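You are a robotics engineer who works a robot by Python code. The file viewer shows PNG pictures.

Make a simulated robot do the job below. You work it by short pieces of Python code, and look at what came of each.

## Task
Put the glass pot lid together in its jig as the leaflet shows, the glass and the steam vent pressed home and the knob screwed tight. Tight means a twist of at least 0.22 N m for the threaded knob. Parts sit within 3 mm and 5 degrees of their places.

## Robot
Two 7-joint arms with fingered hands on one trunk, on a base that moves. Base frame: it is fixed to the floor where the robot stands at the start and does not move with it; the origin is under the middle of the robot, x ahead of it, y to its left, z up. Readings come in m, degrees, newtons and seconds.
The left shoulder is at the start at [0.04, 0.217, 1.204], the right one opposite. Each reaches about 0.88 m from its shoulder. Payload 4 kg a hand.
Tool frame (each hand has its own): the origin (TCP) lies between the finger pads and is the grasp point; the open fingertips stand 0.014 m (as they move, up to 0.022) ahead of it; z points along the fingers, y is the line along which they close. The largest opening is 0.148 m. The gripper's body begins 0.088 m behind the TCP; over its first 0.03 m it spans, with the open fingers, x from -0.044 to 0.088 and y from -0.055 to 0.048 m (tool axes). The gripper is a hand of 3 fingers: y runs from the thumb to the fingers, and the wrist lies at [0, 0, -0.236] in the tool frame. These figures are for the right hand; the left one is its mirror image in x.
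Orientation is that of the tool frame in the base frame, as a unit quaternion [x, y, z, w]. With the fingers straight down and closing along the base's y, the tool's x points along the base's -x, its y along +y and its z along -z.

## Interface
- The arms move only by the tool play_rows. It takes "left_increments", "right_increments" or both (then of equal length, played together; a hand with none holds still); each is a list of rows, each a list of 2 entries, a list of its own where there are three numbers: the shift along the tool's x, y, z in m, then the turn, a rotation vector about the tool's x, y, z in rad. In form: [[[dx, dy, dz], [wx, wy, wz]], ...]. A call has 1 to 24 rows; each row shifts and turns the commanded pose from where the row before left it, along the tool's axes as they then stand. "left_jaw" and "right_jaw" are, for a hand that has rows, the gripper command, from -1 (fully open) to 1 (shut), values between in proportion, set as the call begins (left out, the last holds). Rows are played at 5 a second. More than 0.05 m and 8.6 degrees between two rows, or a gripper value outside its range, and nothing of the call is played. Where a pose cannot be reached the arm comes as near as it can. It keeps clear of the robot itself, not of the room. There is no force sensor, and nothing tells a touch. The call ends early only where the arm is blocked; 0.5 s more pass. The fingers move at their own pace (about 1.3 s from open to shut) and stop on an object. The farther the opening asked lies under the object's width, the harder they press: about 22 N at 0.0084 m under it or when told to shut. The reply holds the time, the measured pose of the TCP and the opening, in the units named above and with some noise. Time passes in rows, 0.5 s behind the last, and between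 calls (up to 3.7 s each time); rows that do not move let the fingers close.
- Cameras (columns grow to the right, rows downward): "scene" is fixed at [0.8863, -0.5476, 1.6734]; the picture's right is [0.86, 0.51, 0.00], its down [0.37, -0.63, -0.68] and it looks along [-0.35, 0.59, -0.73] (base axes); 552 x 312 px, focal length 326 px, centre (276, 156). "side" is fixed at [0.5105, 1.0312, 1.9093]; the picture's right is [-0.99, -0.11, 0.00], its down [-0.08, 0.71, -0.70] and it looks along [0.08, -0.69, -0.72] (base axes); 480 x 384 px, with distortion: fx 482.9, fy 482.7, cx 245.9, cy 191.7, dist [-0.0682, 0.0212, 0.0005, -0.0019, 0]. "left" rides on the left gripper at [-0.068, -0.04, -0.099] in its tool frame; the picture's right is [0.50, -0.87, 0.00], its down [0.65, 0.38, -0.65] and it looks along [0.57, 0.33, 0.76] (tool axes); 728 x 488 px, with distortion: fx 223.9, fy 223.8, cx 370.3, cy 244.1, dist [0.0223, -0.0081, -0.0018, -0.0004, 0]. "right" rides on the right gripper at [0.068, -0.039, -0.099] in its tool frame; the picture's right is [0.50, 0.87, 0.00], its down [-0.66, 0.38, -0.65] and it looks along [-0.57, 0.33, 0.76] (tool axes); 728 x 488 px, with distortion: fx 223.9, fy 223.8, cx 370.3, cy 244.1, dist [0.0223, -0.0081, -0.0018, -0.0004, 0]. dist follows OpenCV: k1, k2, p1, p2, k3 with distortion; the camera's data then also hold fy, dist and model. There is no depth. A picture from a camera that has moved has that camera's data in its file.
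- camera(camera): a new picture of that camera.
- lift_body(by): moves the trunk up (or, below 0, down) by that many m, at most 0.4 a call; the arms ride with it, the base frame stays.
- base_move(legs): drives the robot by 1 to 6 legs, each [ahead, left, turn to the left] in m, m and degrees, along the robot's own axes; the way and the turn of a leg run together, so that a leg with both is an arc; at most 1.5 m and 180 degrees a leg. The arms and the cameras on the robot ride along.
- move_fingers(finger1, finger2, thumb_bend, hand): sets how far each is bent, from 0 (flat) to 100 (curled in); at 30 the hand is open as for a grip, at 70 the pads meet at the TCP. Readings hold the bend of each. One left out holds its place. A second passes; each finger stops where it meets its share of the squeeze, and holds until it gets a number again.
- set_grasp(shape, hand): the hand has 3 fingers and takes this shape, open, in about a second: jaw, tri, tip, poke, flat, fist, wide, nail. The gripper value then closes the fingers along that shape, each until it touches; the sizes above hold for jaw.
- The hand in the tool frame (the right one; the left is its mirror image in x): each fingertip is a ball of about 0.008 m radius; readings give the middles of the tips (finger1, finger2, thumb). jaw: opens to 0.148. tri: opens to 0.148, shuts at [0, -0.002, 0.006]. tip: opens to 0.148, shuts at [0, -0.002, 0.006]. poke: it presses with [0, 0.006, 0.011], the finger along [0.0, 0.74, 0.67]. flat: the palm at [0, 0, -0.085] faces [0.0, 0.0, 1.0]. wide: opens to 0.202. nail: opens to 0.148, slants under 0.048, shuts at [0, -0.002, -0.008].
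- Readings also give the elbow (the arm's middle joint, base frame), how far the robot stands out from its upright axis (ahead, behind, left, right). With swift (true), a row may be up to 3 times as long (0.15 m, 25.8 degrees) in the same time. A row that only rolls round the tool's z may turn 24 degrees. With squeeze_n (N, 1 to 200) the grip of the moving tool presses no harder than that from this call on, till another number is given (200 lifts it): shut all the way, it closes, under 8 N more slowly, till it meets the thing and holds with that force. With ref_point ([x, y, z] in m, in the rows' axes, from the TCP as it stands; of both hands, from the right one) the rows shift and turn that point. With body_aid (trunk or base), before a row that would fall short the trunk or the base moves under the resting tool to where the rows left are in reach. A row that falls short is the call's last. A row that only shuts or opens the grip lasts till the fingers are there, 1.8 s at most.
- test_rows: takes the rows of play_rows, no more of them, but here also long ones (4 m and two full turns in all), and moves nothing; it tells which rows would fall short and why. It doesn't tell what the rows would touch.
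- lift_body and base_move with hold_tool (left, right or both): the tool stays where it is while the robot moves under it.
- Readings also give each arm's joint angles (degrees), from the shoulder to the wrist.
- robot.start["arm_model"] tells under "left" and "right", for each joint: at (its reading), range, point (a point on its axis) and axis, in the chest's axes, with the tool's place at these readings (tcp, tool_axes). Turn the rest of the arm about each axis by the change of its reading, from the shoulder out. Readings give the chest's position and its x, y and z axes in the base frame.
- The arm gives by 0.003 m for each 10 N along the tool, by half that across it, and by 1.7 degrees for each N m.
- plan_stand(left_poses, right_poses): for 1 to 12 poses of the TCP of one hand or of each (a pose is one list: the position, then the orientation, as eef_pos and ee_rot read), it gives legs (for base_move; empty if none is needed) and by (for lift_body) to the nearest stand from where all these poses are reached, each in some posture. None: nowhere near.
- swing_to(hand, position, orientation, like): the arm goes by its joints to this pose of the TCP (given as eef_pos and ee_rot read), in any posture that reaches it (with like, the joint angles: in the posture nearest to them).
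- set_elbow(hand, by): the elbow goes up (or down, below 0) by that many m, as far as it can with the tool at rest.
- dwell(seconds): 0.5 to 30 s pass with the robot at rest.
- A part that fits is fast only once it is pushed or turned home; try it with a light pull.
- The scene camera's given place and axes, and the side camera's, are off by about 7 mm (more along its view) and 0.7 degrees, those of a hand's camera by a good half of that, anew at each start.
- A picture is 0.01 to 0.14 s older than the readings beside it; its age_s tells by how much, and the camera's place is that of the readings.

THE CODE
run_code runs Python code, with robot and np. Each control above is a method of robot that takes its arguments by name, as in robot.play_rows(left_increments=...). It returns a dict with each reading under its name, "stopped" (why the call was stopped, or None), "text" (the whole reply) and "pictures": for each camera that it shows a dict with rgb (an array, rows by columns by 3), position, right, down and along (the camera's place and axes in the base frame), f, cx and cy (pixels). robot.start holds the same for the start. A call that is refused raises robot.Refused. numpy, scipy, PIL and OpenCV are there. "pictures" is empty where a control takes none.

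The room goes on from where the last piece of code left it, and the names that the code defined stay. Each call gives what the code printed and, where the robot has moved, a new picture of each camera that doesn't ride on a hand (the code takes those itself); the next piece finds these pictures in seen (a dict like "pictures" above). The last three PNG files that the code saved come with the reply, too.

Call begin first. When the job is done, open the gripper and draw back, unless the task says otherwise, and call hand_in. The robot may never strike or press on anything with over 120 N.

Request:
begin()

```text
The code runs in /workdir/runs/start0.
clock: 0.0
left_eef_pos: [0.5116, 0.1992, 1.1744]
left_ee_rot: [0.0, 1.0, 0.0, 0.001]
left_opening: 0.1482
left_shape: jaw
left_bend: [30.0, 30.0, 30.0]
left_fingertips: [[-0.0714, 0.0411, 0.0062], [0.0703, 0.0416, 0.0059], [-0.0006, -0.0817, 0.006]]
left_joint angles: [116.5, 34.9, -93.8, 87.5, -114.4, 127.8, -81.5]
left_elbow: [0.3224, 0.4011, 1.3441]
right_eef_pos: [0.3547, -0.1441, 1.1287]
right_ee_rot: [0.001, 1.0, 0.001, -0.002]
right_opening: 0.148
right_shape: jaw
right_bend: [30.0, 30.0, 30.0]
right_fingertips: [[0.0705, 0.0412, 0.006], [-0.0706, 0.0407, 0.0057], [-0.0001, -0.0822, 0.006]]
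right_joint angles: [102.9, 36.3, -70.9, 125.3, -114.2, 132.5, 135.5]
right_elbow: [0.3409, -0.4117, 1.284]
trunk travel left (down, up): [-0.375, 0.131]
robot x, y, heading: [-0.0025, -0.0004, 0.2]
stands out: [0.605, 0.276, 0.471, 0.482]
chest position: [0.0055, -0.0002, 1.2048]
chest axes: [[1.0, 0.0, -0.0045], [0.0, 1.0, -0.0001], [0.0045, 0.0001, 1.0]]
at 0 s; pictures: scene, side
```

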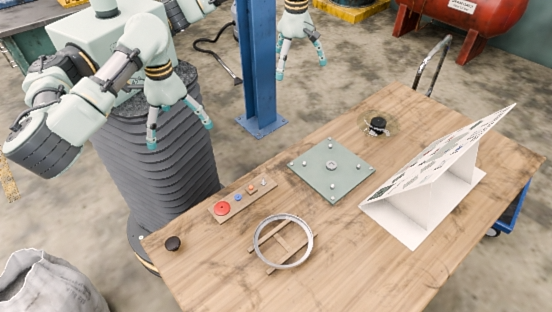

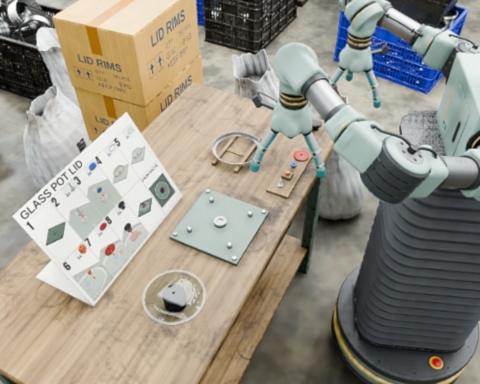

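```python
import numpy as np, cv2, os
from PIL import Image
print(robot.start.keys())
print(robot.start['arm_model'])
def snap(c,name=None,scale=1):
    r=robot.camera(camera=c)
    p=r['pictures'][c]
    im=Image.fromarray(p['rgb'])
    if scale!=1: im=im.resize((int(im.width*scale),int(im.height*scale)),Image.LANCZOS)
    if name: im.save(name+'.png')
    return p
pl=snap('left','l',1.5);pr=snap('right','r',1.5)
print({k:v for k,v in pl.items() if k!='rgb'})
ps=snap('side','side',3)
print({k:v for k,v in ps.items() if k!='rgb'})
```

```text
dict_keys(['stopped', 'text', 'clock', 'left_eef_pos', 'left_ee_rot', 'left_opening', 'left_shape', 'left_bend', 'left_fingertips', 'left_joint angles', 'left_elbow', 'right_eef_pos', 'right_ee_rot', 'right_opening', 'right_shape', 'right_bend', 'right_fingertips', 'right_joint angles', 'right_elbow', 'trunk travel left (down, up)', 'robot x, y, heading', 'stands out', 'chest position', 'chest axes', 'pictures', 'arm_model'])
{'left': {'at': [116.48, 34.9, -93.76, 87.47, -114.39, 127.84, -81.48], 'range': [[-66.0, 170.0], [-23.0, 147.0], [-147.0, 147.0], [2.0, 144.0], [-164.0, 164.0], [-164.0, 164.0], [-172.0, 172.0]], 'point': [[0.0346, 0.1463, 0.001], [0.0346, 0.2164, 0.001], [0.1148, 0.2791, 0.0414], [0.3183, 0.4008, 0.1418], [0.3903, 0.3486, 0.1717], [0.4982, 0.199, 0.2122], [0.4987, 0.199, 0.1572]], 'axis': [[0.0, -1.0, -0.0001], [-0.45, -0.0001, 0.893], [-0.7324, -0.5721, -0.3691], [0.4155, 0.0538, -0.908], [-0.5711, 0.7924, -0.2144], [0.124, 0.8563, 0.5014], [-0.0083, -0.0002, 1.0]], 'slides': [False, False, False, False, False, False, False], 'tcp': [0.5002, 0.199, -0.0235], 'tool_axes': [[-1.0, -0.0002, -0.0083], [-0.0002, 1.0, 0.0002], [0.0083, 0.0002, -1.0]]}, 'right': {'at': [102.92, 36.35, -70.93, 125.32, -114.15, 132.52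, 135.45], 'range': [[-66.0, 170.0], [-23.0, 147.0], [-147.0, 147.0], [2.0, 144.0], [-164.0, 164.0], [-164.0, 164.0], [-172.0, 172.0]], 'point': [[0.0346, -0.1465, 0.001], [0.0346, -0.2167, 0.001], [0.1205, -0.2816, 0.0211], [0.3352, -0.4103, 0.0814], [0.3564, -0.3259, 0.1166], [0.3433, -0.1439, 0.1653], [0.3437, -0.1438, 0.1103]], 'axis': [[0.0, -1.0, -0.0001], [0.228, 0.0001, -0.9737], [0.7842, -0.5927, 0.1836], [-0.404, -0.2633, 0.876], [-0.0693, 0.9637, 0.2577], [-0.6122, 0.6096, -0.5036], [0.0072, 0.0016, -1.0]], 'slides': [False, False, False, False, False, False, False], 'tcp': [0.345, -0.1435, -0.0704], 'tool_axes': [[-1.0, 0.0023, -0.0072], [0.0023, 1.0, 0.0016], [0.0072, 0.0016, -1.0]]}}
{'position': array([0.5783, 0.1597, 1.2745]), 'right': array([-0.4999, -0.866 ,  0.001 ]), 'down': array([-0.6548,  0.3788,  0.6541]), 'along': array([-0.5668,  0.3263, -0.7564]), 'f': 223.9, 'cx': 370.3, 'cy': 244.1, 'fy': 223.8, 'dist': array([ 0.0223, -0.0081, -0.0018, -0.0004,  0.    ]), 'model': 'radial', 'age_s': 0.029}
{'position': array([0.5105, 1.0312, 1.9093]), 'right': array([-0.9934, -0.1147,  0.    ]), 'down': array([-0.0822,  0.7121, -0.6973]), 'along': array([ 0.08  , -0.6927, -0.7168]), 'f': 482.9, 'cx': 245.9, 'cy': 191.7, 'fy': 482.7, 'dist': array([-0.0682,  0.0212,  0.0005, -0.0019,  0.    ]), 'model': 'radial', 'age_s': 0.101}
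at 0 s; pictures: l.png, r.png, side.png
```

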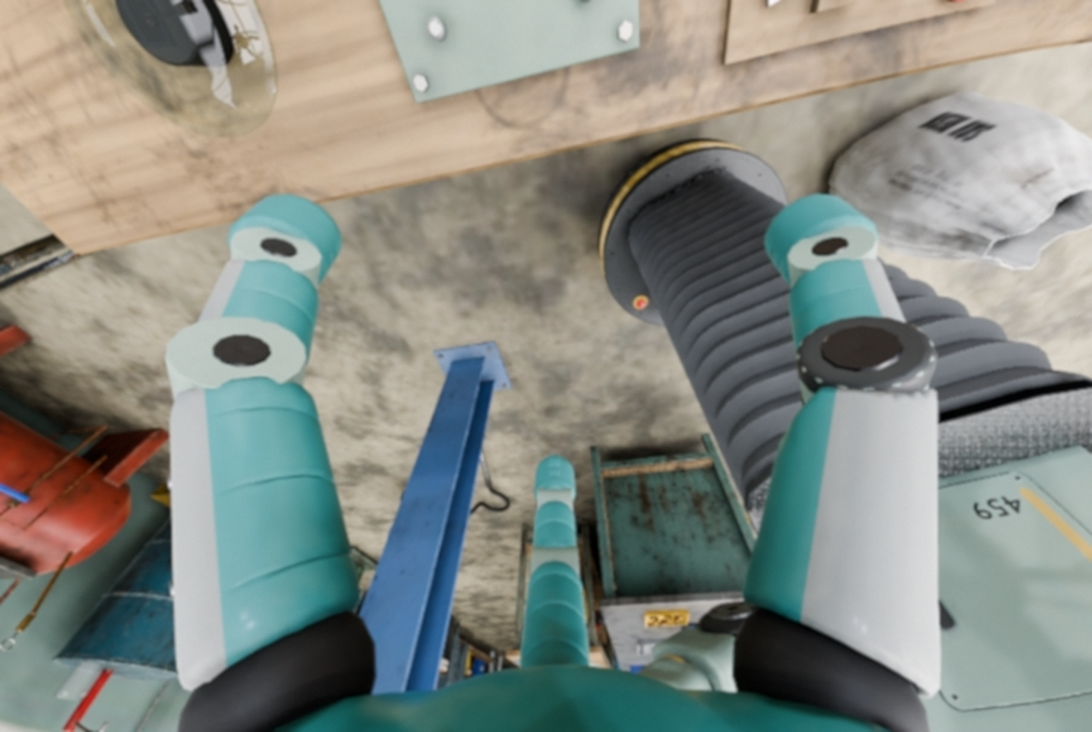

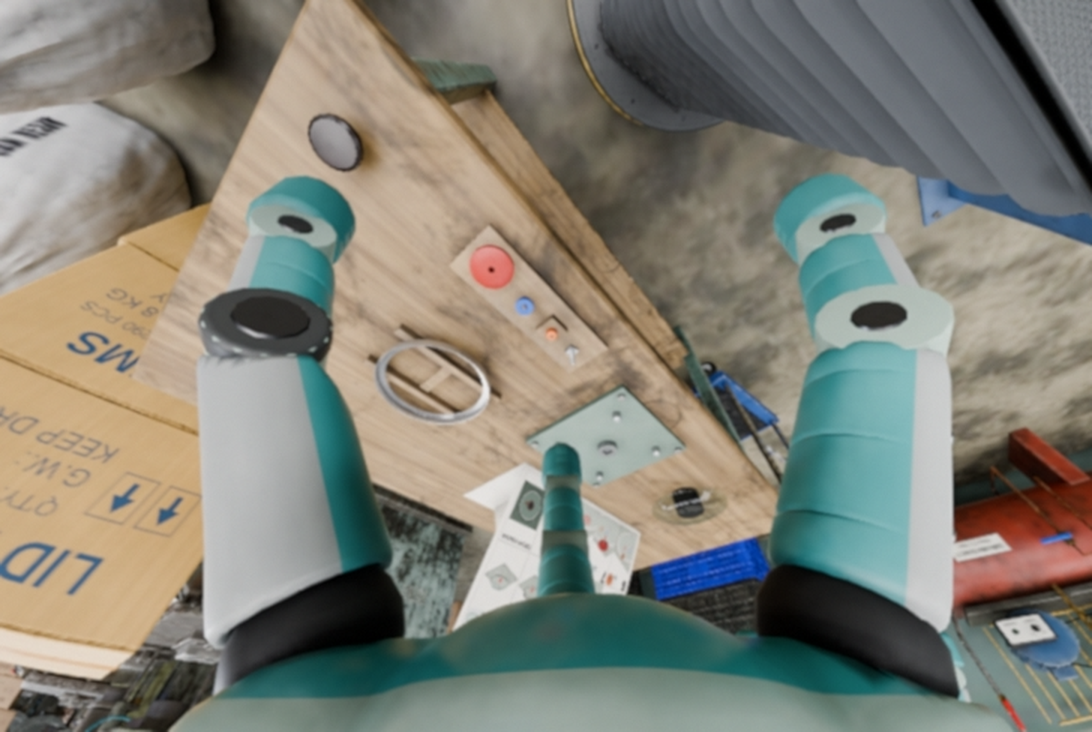

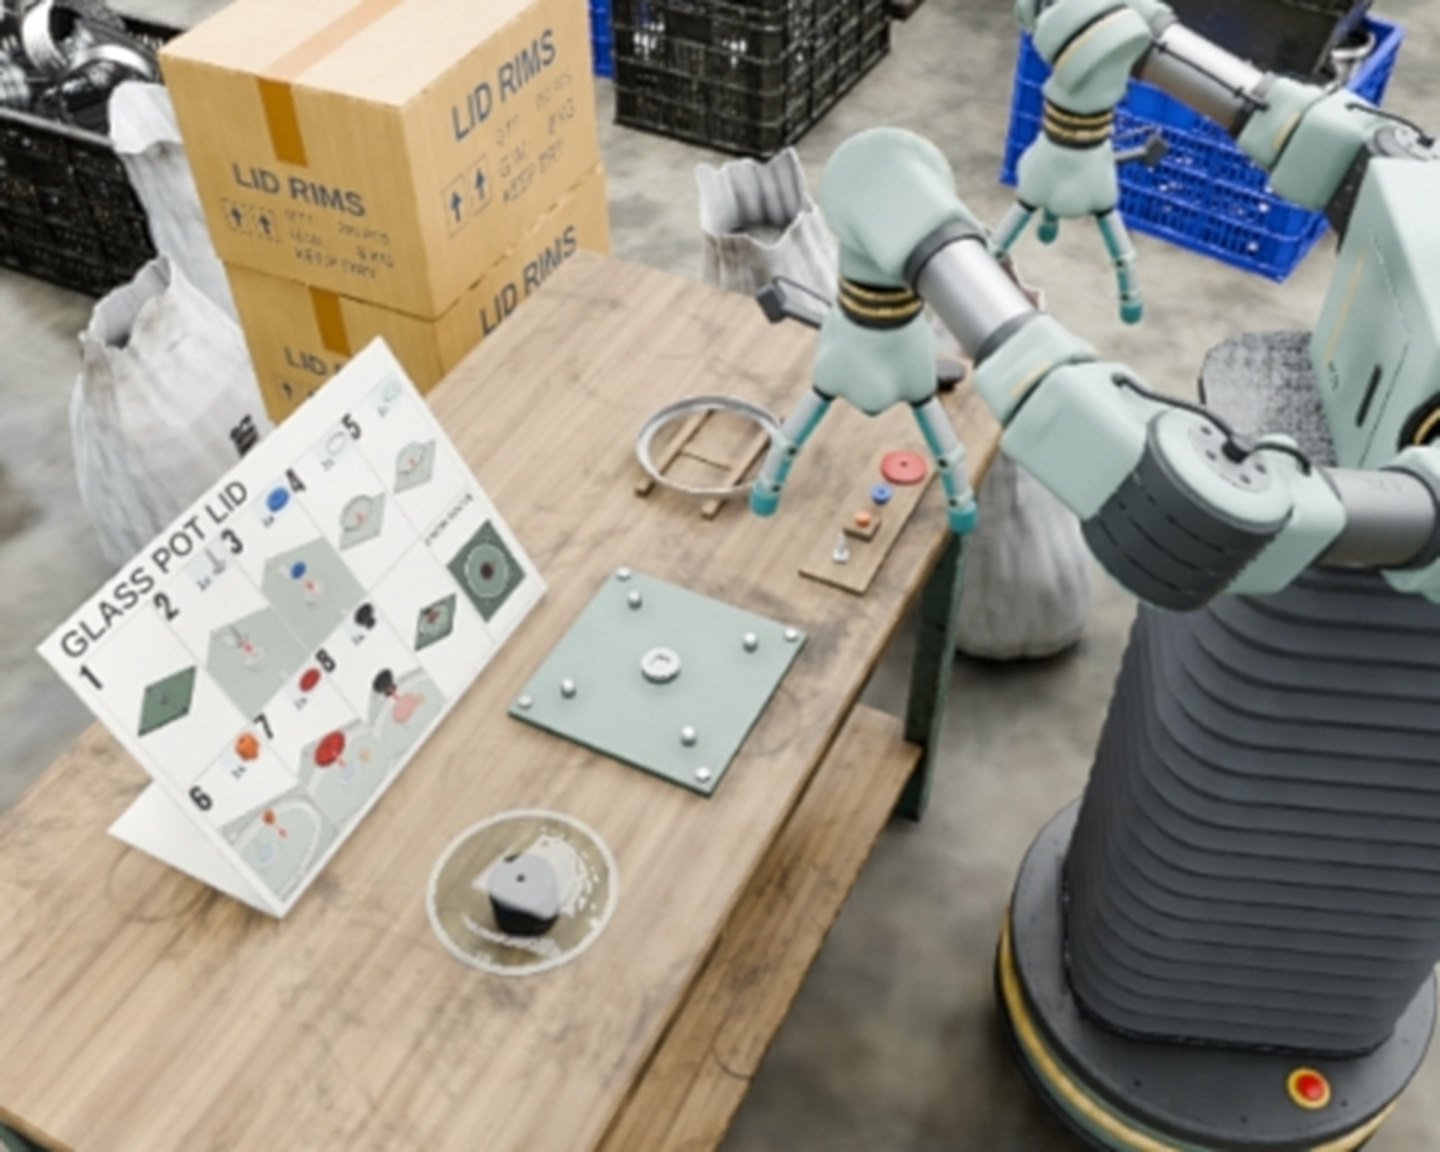

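```python
from scipy.spatial.transform import Rotation as Rot
from scipy.optimize import least_squares
np.set_printoptions(precision=4,suppress=True,linewidth=160)
def KD(p):
    K=np.array([[p['f'],0,p['cx']],[0,p.get('fy',p['f']),p['cy']],[0,0,1.]])
    D=np.array(p.get('dist',np.zeros(5)) if p.get('dist',None) is not None else np.zeros(5),float)
    return K,D
def camR(p):
    R=np.array([p['right'],p['down'],p['along']],float).T
    u,s,vt=np.linalg.svd(R); return u@vt
def ray(p,uv):
    K,D=KD(p)
    x=cv2.undistortPointsIter(np.array(uv,float).reshape(-1,1,2),K,D,None,None,(3,50,1e-9)).reshape(-1,2)
    d=np.c_[x,np.ones(len(x))]@camR(p).T
    d/=np.linalg.norm(d,axis=1)[:,None]
    return d[0] if np.ndim(uv)==1 else d
def onz(p,uv,z):
    d=ray(p,uv);o=np.array(p['position'])
    if d.ndim==1: return o+d*(z-o[2])/d[2]
    return o+d*((z-o[2])/d[:,2])[:,None]
def proj(p,X):
    K,D=KD(p);X=np.array(X,float)
    Xc=(X.reshape(-1,3)-p['position'])@camR(p)
    uv=cv2.projectPoints(Xc,np.zeros(3),np.zeros(3),K,D)[0].reshape(-1,2)
    return uv[0] if X.ndim==1 else uv
def tri(obs):
    A=np.zeros((3,3));b=np.zeros(3)
    for p,uv in obs:
        d=ray(p,uv);M=np.eye(3)-np.outer(d,d);A+=M;b+=M@np.array(p['position'])
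    X=np.linalg.solve(A,b)
    return X,[np.round(proj(p,X)-uv,1) for p,uv in obs]
def crop(p,box,scale,name,grid=None):
    x0,y0,x1,y1=[int(v) for v in box]
    im=Image.fromarray(p['rgb']).crop((x0,y0,x1,y1)).resize(((x1-x0)*scale,(y1-y0)*scale),Image.BICUBIC)
    if grid:
        from PIL import ImageDraw
        d=ImageDraw.Draw(im)
        for x in range((x0//grid+1)*grid,x1,grid):
            X=(x-x0+.5)*scale; d.line([(X,0),(X,8)],fill='yellow');d.text((X+2,8),str(x),fill='red')
        for y in range((y0//grid+1)*grid,y1,grid):
            Y=(y-y0+.5)*scale; d.line([(0,Y),(8,Y)],fill='yellow');d.text((10,Y-4),str(y),fill='red')
    im.save(name+'.png')
psc=snap('scene')
crop(psc,(130,70,540,312),3,'sc',20)
def S(u,v): return ((u+.5)/3-.5,(v+.5)/3-.5)
for n,a,b in [('jig',(331,165),S(660,662)),('red',(222,208),S(903,466)),('blue',(238,197),S(881,493)),('orange',(251,188),S(863,519)),('screw',(263,182),S(840,548)),('glass',(378,122),S(521,878)),('rim',(283,240),S(715,447))]:
    print(n,tri([(psc,a),(ps,b)]))
for n,a,b in [('cornerTL',(516,103),S(38,650)),('BR',(359,206),S(547,590))]:
    print(n,tri([(psc,a),(ps,b)]))
```

```text
jig (array([0.6841, 0.1508, 0.874 ]), [array([0.8, 0.2]), array([ 1. , -0.1])])
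red (array([ 0.4704, -0.162 ,  0.8661]), [array([-0.6, -0.3]), array([-0.6,  0.2])])
blue (array([ 0.4919, -0.109 ,  0.8726]), [array([-0.4, -0.2]), array([-0.4,  0.1])])
orange (array([ 0.5086, -0.0631,  0.8763]), [array([-0.4, -0.2]), array([-0.4,  0.1])])
screw (array([ 0.5279, -0.0221,  0.8728]), [array([0.1, 0. ]), array([ 0.1, -0. ])])
glass (array([0.754 , 0.4112, 0.8949]), [array([1.8, 0.2]), array([ 2.7, -0.1])])
rim (array([ 0.6774, -0.1635,  0.8716]), [array([-1. , -0.3]), array([-0.9,  0.2])])
cornerTL (array([1.0922, 0.4049, 1.1212]), [array([ 2.6, -0.5]), array([2.6, 0.8])])
BR (array([0.8166, 0.0567, 0.8581]), [array([0., 0.]), array([ 0., -0.])])
at 0 s; pictures: sc.png
```

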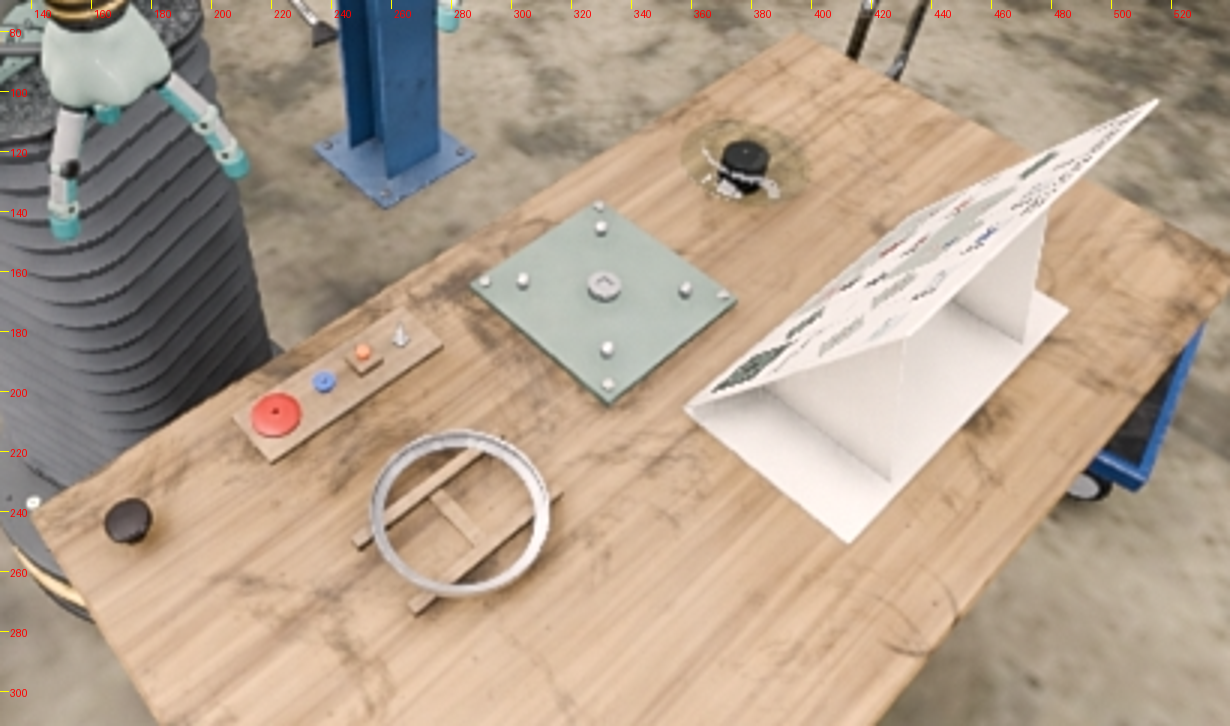

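```python
TR=tri([(psc,(431,181)),(ps,S(380,338))]);print(TR)
BL=onz(ps,S(280,915),0.858);print(BL)
TL=np.array([1.0922,0.4049,1.1212]);BR=np.array([0.8166,0.0567,0.8581]);TR=TR[0]
print(onz(psc,(172,243),0.88))
st=dict(robot.start)
def upd(r):
    global st
    st=r
    if r.get('stopped'): print('STOPPED',r['stopped'])
    return r
def pose(h):
    return np.array(st[h+'_eef_pos']),Rot.from_quat(st[h+'_ee_rot']).as_matrix()
CMD={h:pose(h) for h in('left','right')}
CAMT={'left':(np.array([-0.068,-0.04,-0.099]),None),'right':(np.array([0.068,-0.039,-0.099]),None)}
for h,p in(('left',pl),('right',pr)):
    P,R=pose(h)
    CAMT[h]=(R.T@(p['position']-P),R.T@camR(p)); print(CAMT[h])
def mkrows(P0,R0,P1,R1,step=0.04,ang=8.0,n=None):
    rv=Rot.from_matrix(R0.T@R1).as_rotvec()
    if n is None: n=max(1,int(np.ceil(np.linalg.norm(P1-P0)/step-1e-9)),int(np.ceil(np.degrees(np.linalg.norm(rv))/ang-1e-9)))
    rows=[]
    for i in range(n):
        Ri=R0@Rot.from_rotvec(rv*i/n).as_matrix()
        rows.append([(Ri.T@(P1-P0)/n).tolist(),(rv/n).tolist()])
    return rows
def Rz(d): return Rot.from_euler('z',d,degrees=True).as_matrix()
def Rx(d): return Rot.from_euler('x',d,degrees=True).as_matrix()
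def Ry(d): return Rot.from_euler('y',d,degrees=True).as_matrix()
R_DOWN=np.diag([-1.,1,-1])
def down(yaw): return Rz(yaw)@R_DOWN
def test(h,P,R):
    P0,R0=CMD[h]
    r=robot.test_rows(**{h+'_increments':mkrows(P0,R0,np.array(P,float),R,n=6)})
    print(r['text'][:600]); return r
ex=(TR-TL);ex/=np.linalg.norm(ex); ey=(BR-TR);print(np.linalg.norm(TR-TL),np.linalg.norm(ey));ey/=np.linalg.norm(ey)
nrm=np.cross(ex,ey);print(ex,ey,nrm,ex@ey)
ctr=(TL+BR)/2
print(ctr)
```

```text
(array([0.9535, 0.0056, 1.1197]), [array([1.9, 0.1]), array([1.4, 0.3])])
[0.9609 0.4491 0.858 ]
[ 0.4325 -0.3255  0.88  ]
(array([-0.0669, -0.0395, -0.1   ]), array([[ 0.4999,  0.6535,  0.5684],
       [-0.8661,  0.3788,  0.3263],
       [-0.002 , -0.6554,  0.7553]]))
(array([ 0.0695, -0.0375, -0.0984]), array([[ 0.4992, -0.6538, -0.5687],
       [ 0.8665,  0.3788,  0.3251],
       [ 0.0029, -0.6551,  0.7556]]))
0.42271958360422257 0.29963708731262506
[-0.3282 -0.9446 -0.0036] [-0.4568  0.1706 -0.873 ] [ 0.8253 -0.2849 -0.4875] -0.008108244456120219
[0.9544 0.2308 0.9896]
at 0 s; pictures: none, as the robot has not moved
```

```python
def nominal_cam(h):
    s=-1 if h=='left' else 1
    R=np.array([[0.5,0.866*s,0],[-0.6545*s,0.3785,-0.6545],[-0.5675*s,0.3265,0.756]]).T
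    u,_,vt=np.linalg.svd(R)
    return np.array([0.068*s,-0.0393,-0.099]),u@vt
CAMT={h:nominal_cam(h) for h in('left','right')}
print(CAMT)
def tool_for_cam(h,cpos,target,up_deg,right_hint):
    d=np.array(target)-cpos;d/=np.linalg.norm(d)
    r=np.array(right_hint,float);r-=d*(r@d);r/=np.linalg.norm(r)
    dn=np.cross(d,r)
    Rc=np.c_[r,dn,d]@Rx(-up_deg)
    R=Rc@CAMT[h][1].T
    return cpos-R@CAMT[h][0],R
n_=-nrm/np.linalg.norm(nrm)
cp=ctr+0.22*n_+np.array([0,0,0.03])
P1,R1=tool_for_cam('left',cp,ctr,22,ex)
print(cp,P1,R1)
for t in st['left_fingertips']:
    X=P1+R1@np.array(t);print(X,(X-ctr)@n_)
r=test('left',P1,R1)
print(r.keys())
```

```text
{'left': (array([-0.068 , -0.0393, -0.099 ]), array([[ 0.4999,  0.6546,  0.5671],
       [-0.8661,  0.3782,  0.3269],
       [-0.0006, -0.6546,  0.756 ]])), 'right': (array([ 0.068 , -0.0393, -0.099 ]), array([[ 0.4999, -0.6546, -0.5671],
       [ 0.8661,  0.3782,  0.3269],
       [ 0.0006, -0.6546,  0.756 ]]))}
[0.7728 0.2935 1.1269] [0.8413 0.2701 1.0233] [[-0.3976  0.1492  0.9053]
 [-0.3881  0.8667 -0.3133]
 [-0.8314 -0.4759 -0.2867]]
[0.8814 0.3315 1.0613] 0.12385963579558587
[0.8249 0.2771 0.9433] 0.09749284704751691
[0.8348 0.1977 1.0609] 0.12405708903586146
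every row is in reach
left fingertips at the last pose, as now bent (base frame): [[0.879, 0.331, 1.062], [0.822, 0.276, 0.944], [0.832, 0.197, 1.061]]
dict_keys(['stopped', 'text', 'every row is in reach', 'left fingertips at the last pose, as now bent (base frame)', 'pictures'])
at 0 s; pictures: scene, side
```

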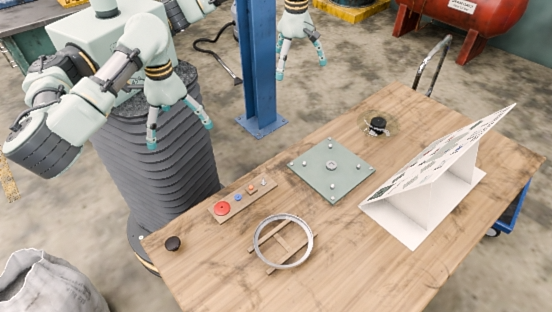

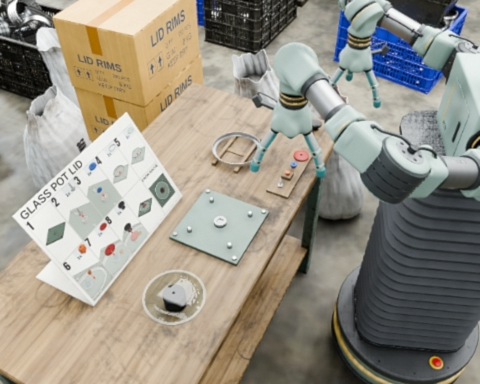

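```python
def play(h,rows,jaw=None,**kw):
    r=None
    for i in range(0,len(rows),24):
        a={h+'_increments':rows[i:i+24]}
        if jaw is not None and i==0: a[h+'_jaw']=jaw
        a.update(kw)
        r=upd(robot.play_rows(**a))
        if r['stopped']: break
    return r
def err(h):
    P,R=pose(h);Pc,Rc=CMD[h]
    return (P-Pc)*1000,np.degrees(Rot.from_matrix(R@Rc.T).as_rotvec())
def go(h,P=None,R=None,step=0.04,ang=8.0,jaw=None,n=None,q=False,**kw):
    P0,R0=CMD[h]
    P=P0 if P is None else np.array(P,float); R=R0 if R is None else R
    r=play(h,mkrows(P0,R0,P,R,step,ang,n),jaw,**kw)
    CMD[h]=(P,R)
    e=err(h)
    if not q: print(h,'at',pose(h)[0],'err mm',e[0].round(1),'deg',e[1].round(1),'open',st[h+'_opening'],'t',st['clock'])
    if r['stopped'] or 'short' in r['text']: print(r['text'][:500])
    return r
r=go('left',P1,R1)
print(r['text'])
def rect(p,O,ex,ey,w,h,ppm,name=None):
    xs=(np.arange(int(w*ppm))+.5)/ppm;ys=(np.arange(int(h*ppm))+.5)/ppm
    X=O+xs[None,:,None]*ex+ys[:,None,None]*ey
    K,D=KD(p)
    Xc=(X-p['position'])@camR(p)
    x=Xc[...,0]/Xc[...,2];y=Xc[...,1]/Xc[...,2];r2=x*x+y*y
    k=1+D[0]*r2+D[1]*r2*r2
    xd=x*k+2*D[2]*x*y+D[3]*(r2+2*x*x);yd=y*k+D[2]*(r2+2*y*y)+2*D[3]*x*y
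    im=cv2.remap(p['rgb'],(xd*K[0,0]+K[0,2]).astype(np.float32),(yd*K[1,1]+K[1,2]).astype(np.float32),cv2.INTER_CUBIC)
    if name: Image.fromarray(im).save(name+'.png')
    return im
p=snap('left','l',1.5)
rect(p,TL-0.02*ex-0.02*ey,ex,ey,0.46,0.34,3000,'leaf');
```

```text
left at [0.8416 0.2718 1.0215] err mm [ 0.3  1.7 -1.8] deg [ 0.2  0.2 -0.1] open 0.1482 t 2.8
clock: 2.8
left_eef_pos: [0.8416, 0.2718, 1.0215]
left_ee_rot: [-0.074, 0.8, -0.246, 0.542]
left_opening: 0.1482
left_shape: jaw
left_bend: [30.0, 30.0, 30.0]
left_fingertips: [[-0.0714, 0.0411, 0.0062], [0.0703, 0.0416, 0.0059], [-0.0006, -0.0817, 0.006]]
left_joint angles: [67.6, 31.5, -58.3, 51.5, -108.5, 23.1, -81.0]
left_elbow: [0.3445, 0.3885, 1.0931]
right_eef_pos: [0.3537, -0.1428, 1.1292]
right_ee_rot: [0.001, 1.0, 0.001, -0.002]
right_opening: 0.148
right_shape: jaw
right_bend: [30.0, 30.0, 30.0]
right_fingertips: [[0.0705, 0.0412, 0.006], [-0.0706, 0.0407, 0.0057], [-0.0001, -0.0822, 0.006]]
right_joint angles: [102.9, 36.4, -70.8, 125.5, -114.1, 132.6, 135.6]
right_elbow: [0.3409, -0.4117, 1.284]
left joints allow a turn about the tool's z of: [90.0, -300.0]
trunk travel left (down, up): [-0.375, 0.131]
robot x, y, heading: [-0.0025, -0.0004, 0.2]
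stands out: [0.891, 0.276, 0.461, 0.481]
chest position: [0.0056, 0.0002, 1.2048]
chest axes: [[1.0, 0.0001, -0.0046], [-0.0001, 1.0, -0.0004], [0.0046, 0.0004, 1.0]]
at 3 s; pictures: scene, side, l.png, leaf.png
```

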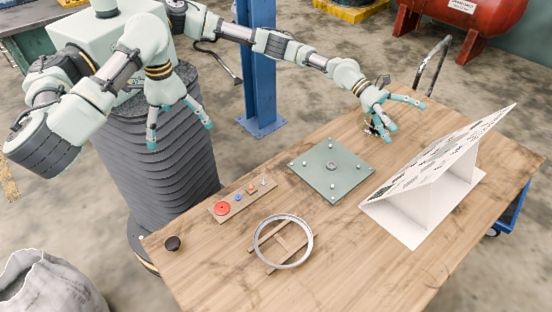

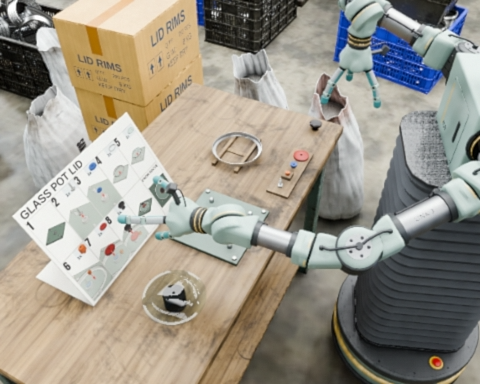

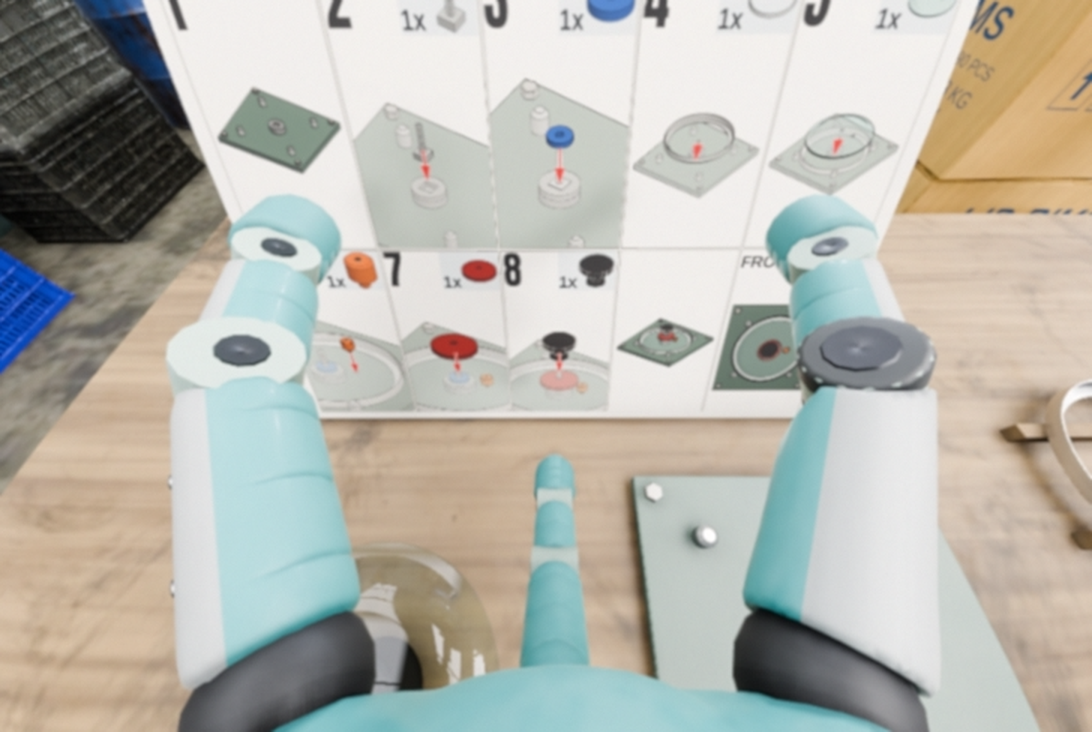

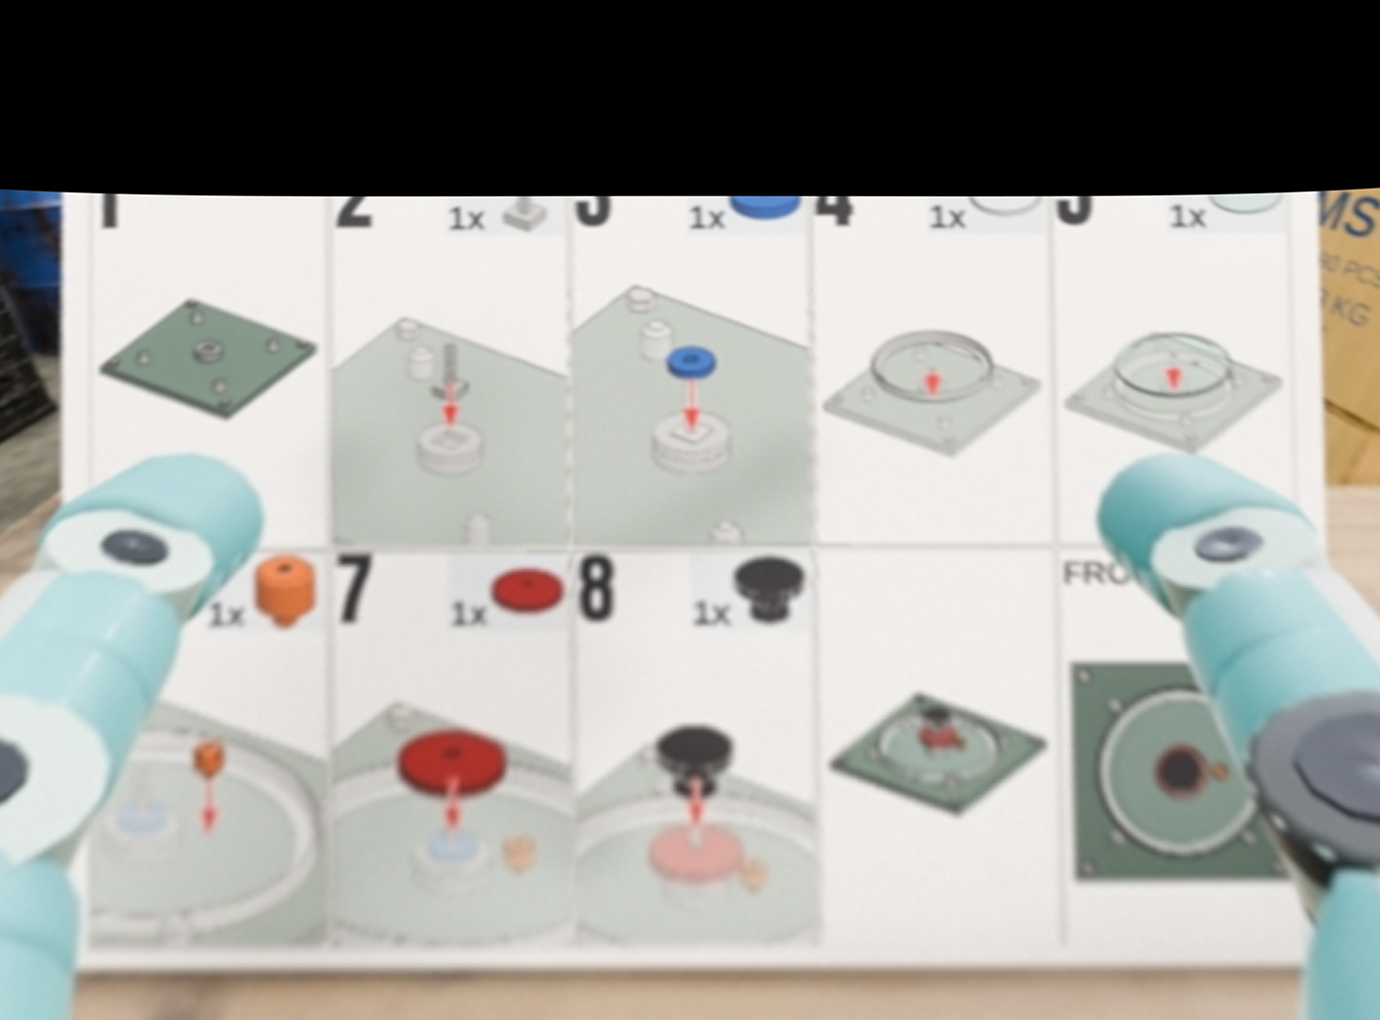

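```python
def leafview(u,v,dist,name,w=0.26,h=0.17,up=20,lift=0.0):
    tgt=TL+u*ex+v*ey
    cp=tgt+dist*n_+np.array([0,0,lift])
    P,R=tool_for_cam('left',cp,tgt,up,ex)
    cl=[(P+R@np.array(t)-ctr)@n_ for t in st['left_fingertips']]; zs=[(P+R@np.array(t))[2] for t in st['left_fingertips']]
    print(np.round(cl,3),np.round(zs,3))
    assert min(cl)>0.035 and min(zs)>0.92
    go('left',P,R)
    p=snap('left')
    rect(p,tgt-w/2*ex-h/2*ey,ex,ey,w,h,4500,name)
    return p
leafview(0.13,0.085,0.17,'a',up=15);
leafview(0.30,0.085,0.17,'b',up=15);
leafview(0.34,0.21,0.16,'c',up=18,lift=0.06);
```

```text
[0.059 0.006 0.059] [1.086 0.963 1.086]
Traceback (most recent call last):
  File "code6", line 13, in <module>
    leafview(0.13,0.085,0.17,'a',up=15);
    ~~~~~~~~^^^^^^^^^^^^^^^^^^^^^^^^^^^
  File "code6", line 8, in leafview
    assert min(cl)>0.035 and min(zs)>0.92
           ^^^^^^^^^^^^^^^^^^^^^^^^^^^^^^
AssertionError
at 3 s; pictures: none, as the robot has not moved
```

```python
leafview(0.13,0.085,0.205,'a',up=15);
leafview(0.30,0.085,0.205,'b',up=15);
leafview(0.34,0.21,0.17,'c',up=22,lift=0.06);
```

```text
[0.094 0.041 0.094] [1.104 0.98  1.103]
left at [0.88   0.2916 1.0358] err mm [-50.8 -32.8 -26.6] deg [2.5 7.7 0. ] open 0.1482 t 4.1
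clock: 4.1
left_eef_pos: [0.88, 0.2916, 1.0358]
left_ee_rot: [-0.073, 0.77, -0.263, 0.576]
left_opening: 0.1482
left_shape: jaw
left_bend: [30.0, 30.0, 30.0]
left_fingertips: [[-0.0714, 0.0411, 0.0062], [0.0703, 0.0416, 0.0059], [-0.0006, -0.0817, 0.006]]
left_joint angles: [73.2, 18.0, -36.7, 16.8, -75.9, 32.0, -143.7]
left_elbow: [0.3858, 0.3119, 1.1246]
left hand out of reach, approached as far as the arm can: row 2 (row 2: the arm is stretched; short by 0.03 m and 4.0 degrees)
right_eef_pos:
[0.094 0.041 0.094] [1.103 0.98  1.102]
left at [0.8191 0.1309 1.0392] err mm [-55.9 -32.9 -22.6] deg [2.6 7.9 0. ] open 0.1482 t 6.6
[0.092 0.083 0.092] [1.002 0.89  1.001]
Traceback (most recent call last):
  File "code7", line 4, in <module>
    leafview(0.34,0.21,0.17,'c',up=22,lift=0.06);
    ~~~~~~~~^^^^^^^^^^^^^^^^^^^^^^^^^^^^^^^^^^^^
  File "code6", line 8, in leafview
    assert min(cl)>0.035 and min(zs)>0.92
           ^^^^^^^^^^^^^^^^^^^^^^^^^^^^^^
AssertionError
at 7 s; pictures: scene, side, a.png, b.png
```

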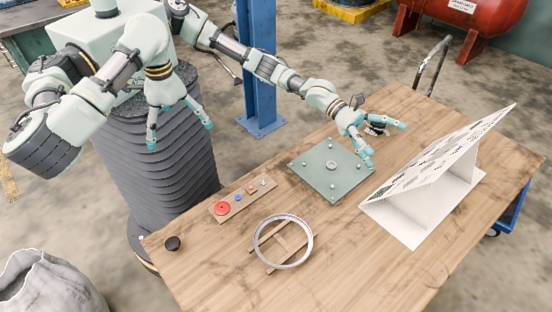

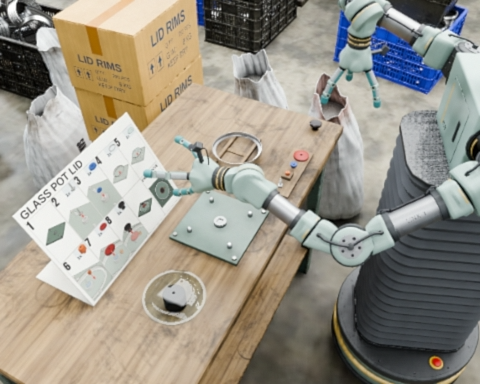

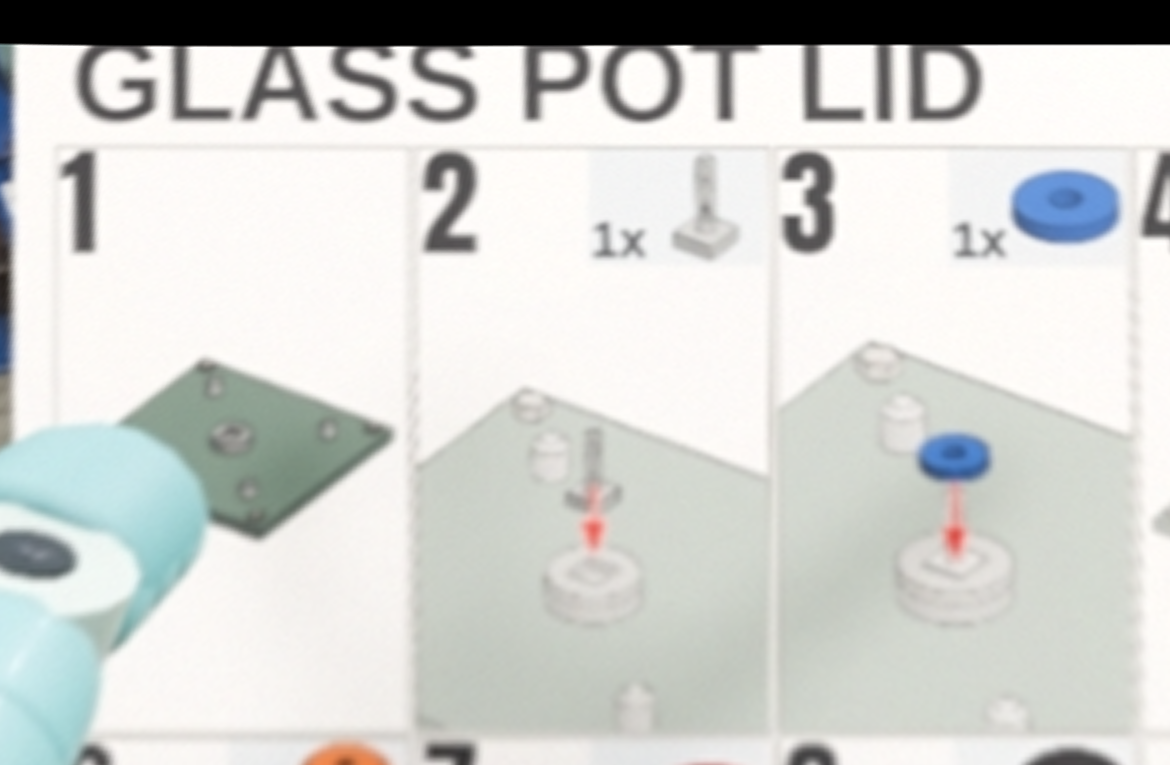

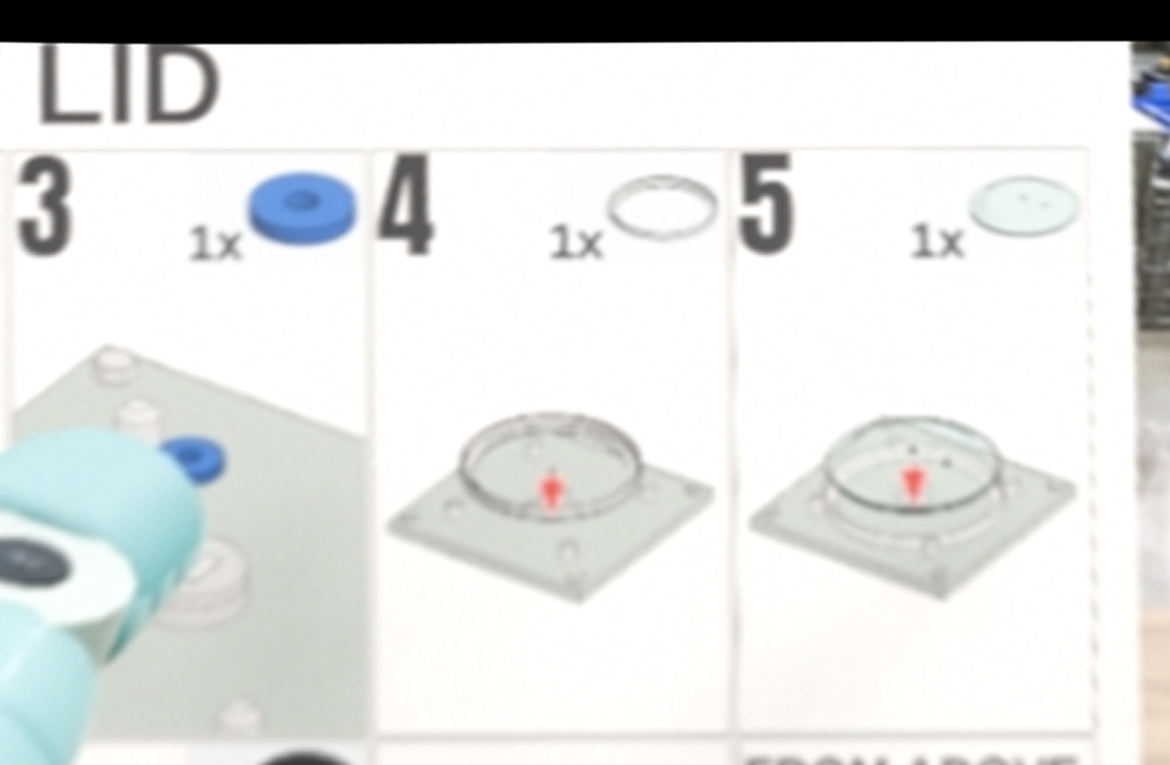

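```python
def sync(h): CMD[h]=pose(h)
class Short(Exception): pass
def go(h,P=None,R=None,step=0.04,ang=8.0,jaw=None,n=None,q=False,**kw):
    P0,R0=CMD[h]
    P=P0 if P is None else np.array(P,float); R=R0 if R is None else R
    rows=mkrows(P0,R0,P,R,step,ang,n)
    for i in range(0,len(rows),24):
        a={h+'_increments':rows[i:i+24]}
        if jaw is not None and i==0: a[h+'_jaw']=jaw
        a.update(kw)
        r=upd(robot.play_rows(**a))
        if r['stopped'] or 'out of reach' in r['text'] or 'short by' in r['text']:
            print(r['text']); sync(h); raise Short()
    CMD[h]=(P,R)
    e=err(h)
    if not q: print(h,'at',pose(h)[0],'err mm',e[0].round(1),'deg',e[1].round(1),'open',st[h+'_opening'],'t',st['clock'])
    return r
sync('left')
tgt=TL+0.35*ex+0.21*ey
cp=tgt+0.15*n_+np.array([0,0,0.05])
P,R=tool_for_cam('left',cp,tgt,-3,ex)
print(P,[(round((P+R@np.array(t)-ctr)@n_,3),round((P+R@np.array(t))[2],3)) for t in st['left_fingertips']])
cp=tgt+0.2*n_+np.array([0,0,0.04])
P,R=tool_for_cam('left',cp,tgt,5,ex)
print(P,[(round((P+R@np.array(t)-ctr)@n_,3),round((P+R@np.array(t))[2],3)) for t in st['left_fingertips']])
```

```text
[0.8521 0.1203 0.9823] [(np.float64(0.065), np.float64(1.024)), (np.float64(0.004), np.float64(0.901)), (np.float64(0.065), np.float64(1.024))]
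[0.8069 0.136  0.9916] [(np.float64(0.109), np.float64(1.033)), (np.float64(0.054), np.float64(0.91)), (np.float64(0.109), np.float64(1.032))]
at 7 s; pictures: none, as the robot has not moved
```

```python
cp=tgt+0.18*n_+np.array([0,0,0.07])
P,R=tool_for_cam('left',cp,tgt,8,ex)
print(P,[(round((P+R@np.array(t)-ctr)@n_,3),round((P+R@np.array(t))[2],3)) for t in st['left_fingertips']])
P=P+np.array([0,0,0.01])
go('left',P,R)
p=snap('left','l',1.5)
rect(p,tgt-0.11*ex-0.07*ey,ex,ey,0.2,0.15,6000,'c');
```

```text
[0.8086 0.1354 0.9967] [(np.float64(0.103), np.float64(1.036)), (np.float64(0.067), np.float64(0.916)), (np.float64(0.103), np.float64(1.036))]
left at [0.8072 0.1355 1.0064] err mm [-1.4  0.1 -0.3] deg [ 0.1 -0.3 -0.1] open 0.1482 t 7.5
at 7 s; pictures: scene, side, l.png, c.png
```

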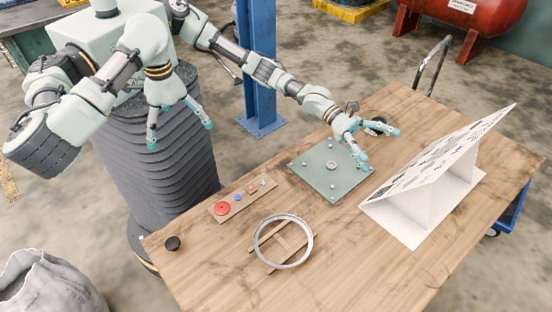

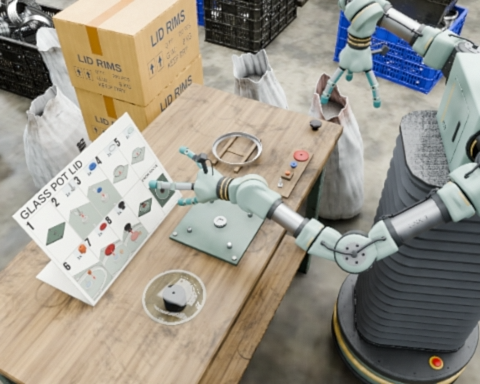

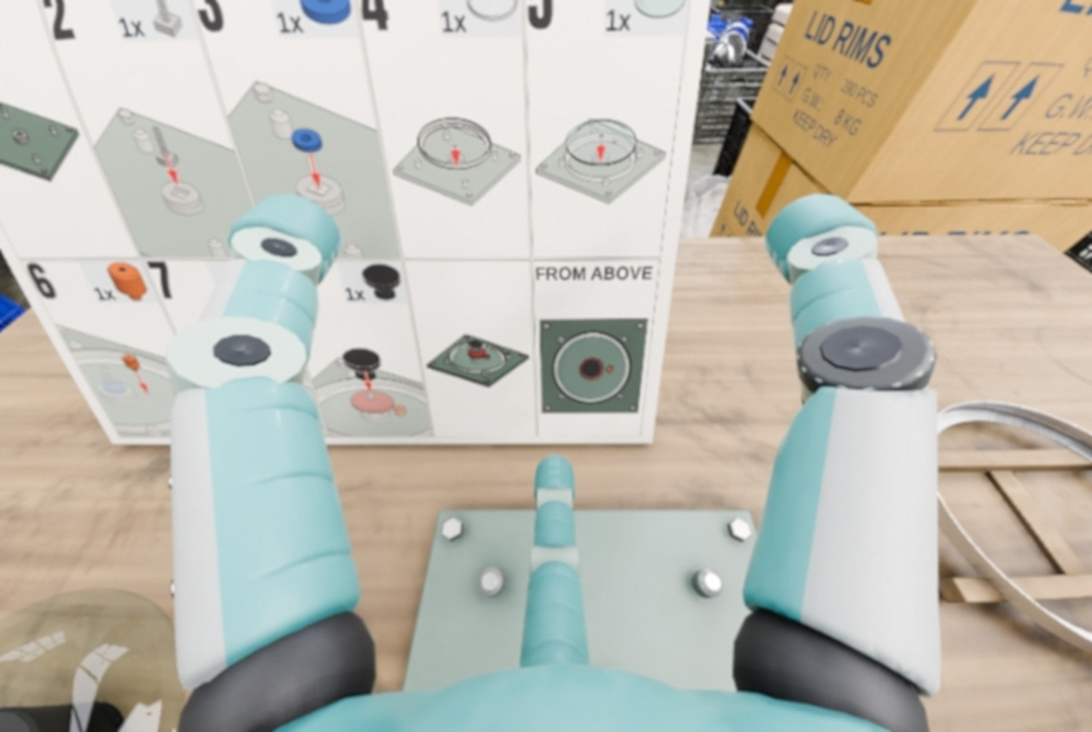

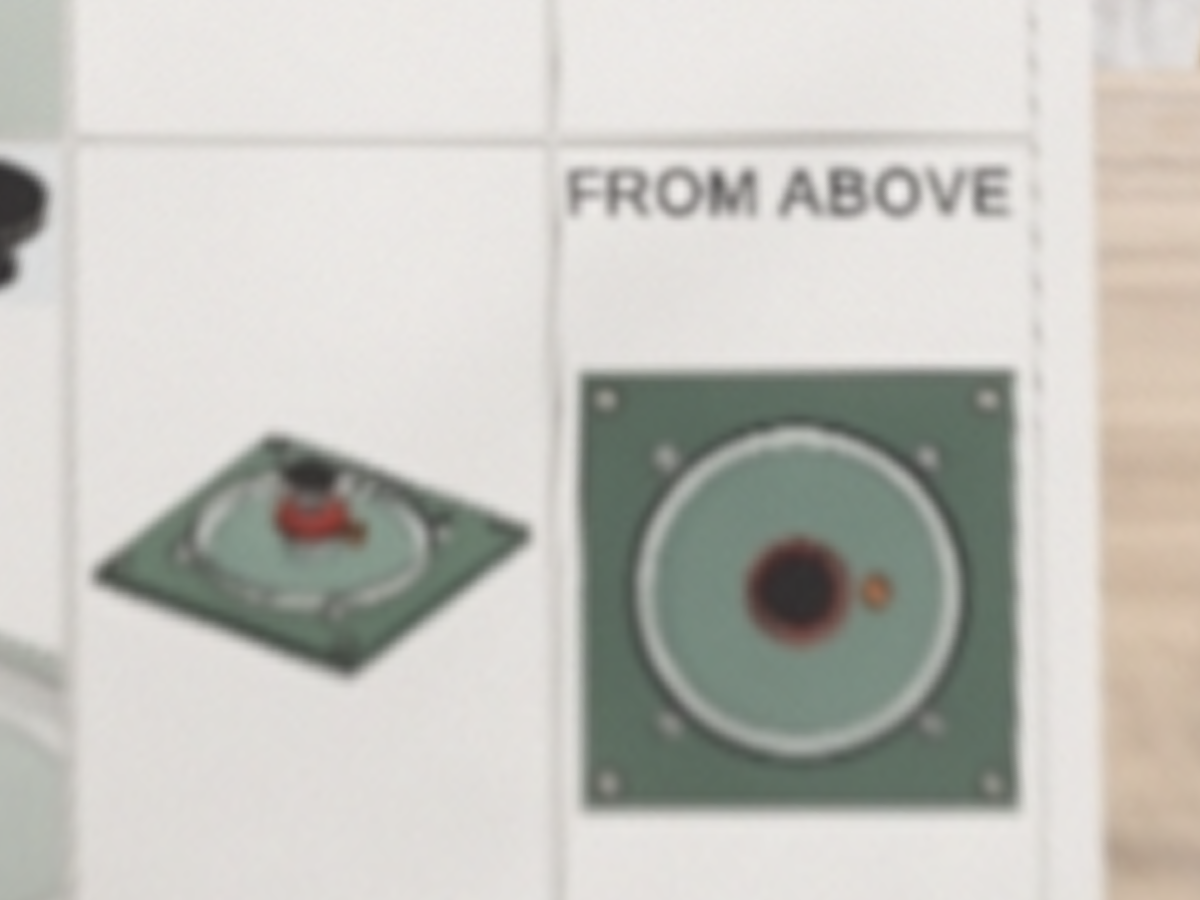

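```python
go('left',CMD['left'][0]+np.array([-0.08,0.02,0.08]))
go('left',[0.45,0.25,1.15],down(0))
F=np.array([0.9446,-0.3282,0]);L=np.array([0.3282,0.9446,0])
for uv in [(141,239),(396,80),(300,141),(545,158)]:
    X=onz(psc,uv,0.856);print(X,X@F,X@L)
for uv in [S(600,1150),S(1022,400),S(800,790)]:
    X=onz(ps,uv,0.856);print(X,X@F,X@L)
```

```text
clock: 8.4
left_eef_pos: [0.7874, 0.1409, 1.0267]
left_ee_rot: [-0.071, 0.775, -0.259, 0.572]
left_opening: 0.1482
left_shape: jaw
left_bend: [30.0, 30.0, 30.0]
left_fingertips: [[-0.0714, 0.0411, 0.0062], [0.0703, 0.0416, 0.0059], [-0.0006, -0.0817, 0.006]]
left_joint angles: [46.8, 15.3, -24.8, 78.3, -165.1, 44.2, -67.3]
left_elbow: [0.3165, 0.3012, 0.9789]
left hand out of reach, approached as far as the arm can: row 1 (row 1: joint 5 at its end (1 is at the shoulder); short by 0.01 m and 0.0 degrees)
right_eef_pos: [0.3552, -0.1438, 1.1286]
right_ee_rot: [0.001, 1.0, 0.001, -0.003]
right_opening: 0.148
right_shape: jaw
right_bend: [30.0, 30.0, 30.0]
right_fingertips: [[0.0705, 0.0412, 0.006], [-0.0706, 0.0407, 0.0057], [-0.0001, -0.0822, 0.006]]
right_joint angles: [103.0, 36.4, -70.9, 125.3, -114.1, 132.6, 135.4]
right_elbow: [0.3401, -0.4076, 1.2843]
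left joints allow a turn about the tool's z of: [110.0, -260.0]
trunk travel left (down, up): [-0.375, 0.131]
robot x, y, heading: [-0.0025, -0.0004, 0.2]
stands out: [0.834, 0.276, 0.373, 0.482]
chest position: [0.0061, -0.0, 1.2033]
chest axes: [[1.0, 0.0, -0.0048], [0.0, 1.0, 0.0002], [0.0048, -0.0002, 1.0]]
Traceback (most recent call last):
  File "code10", line 2, in <module>
    go('left',CMD['left'][0]+np.array([-0.08,0.02,0.08]))
    ~~^^^^^^^^^^^^^^^^^^^^^^^^^^^^^^^^^^^^^^^^^^^^^^^^^^^
  File "code8", line 14, in go
    print(r['text']); sync(h); raise Short()
                               ^^^^^^^^^^^^^
Short
at 8 s; pictures: scene, side
```

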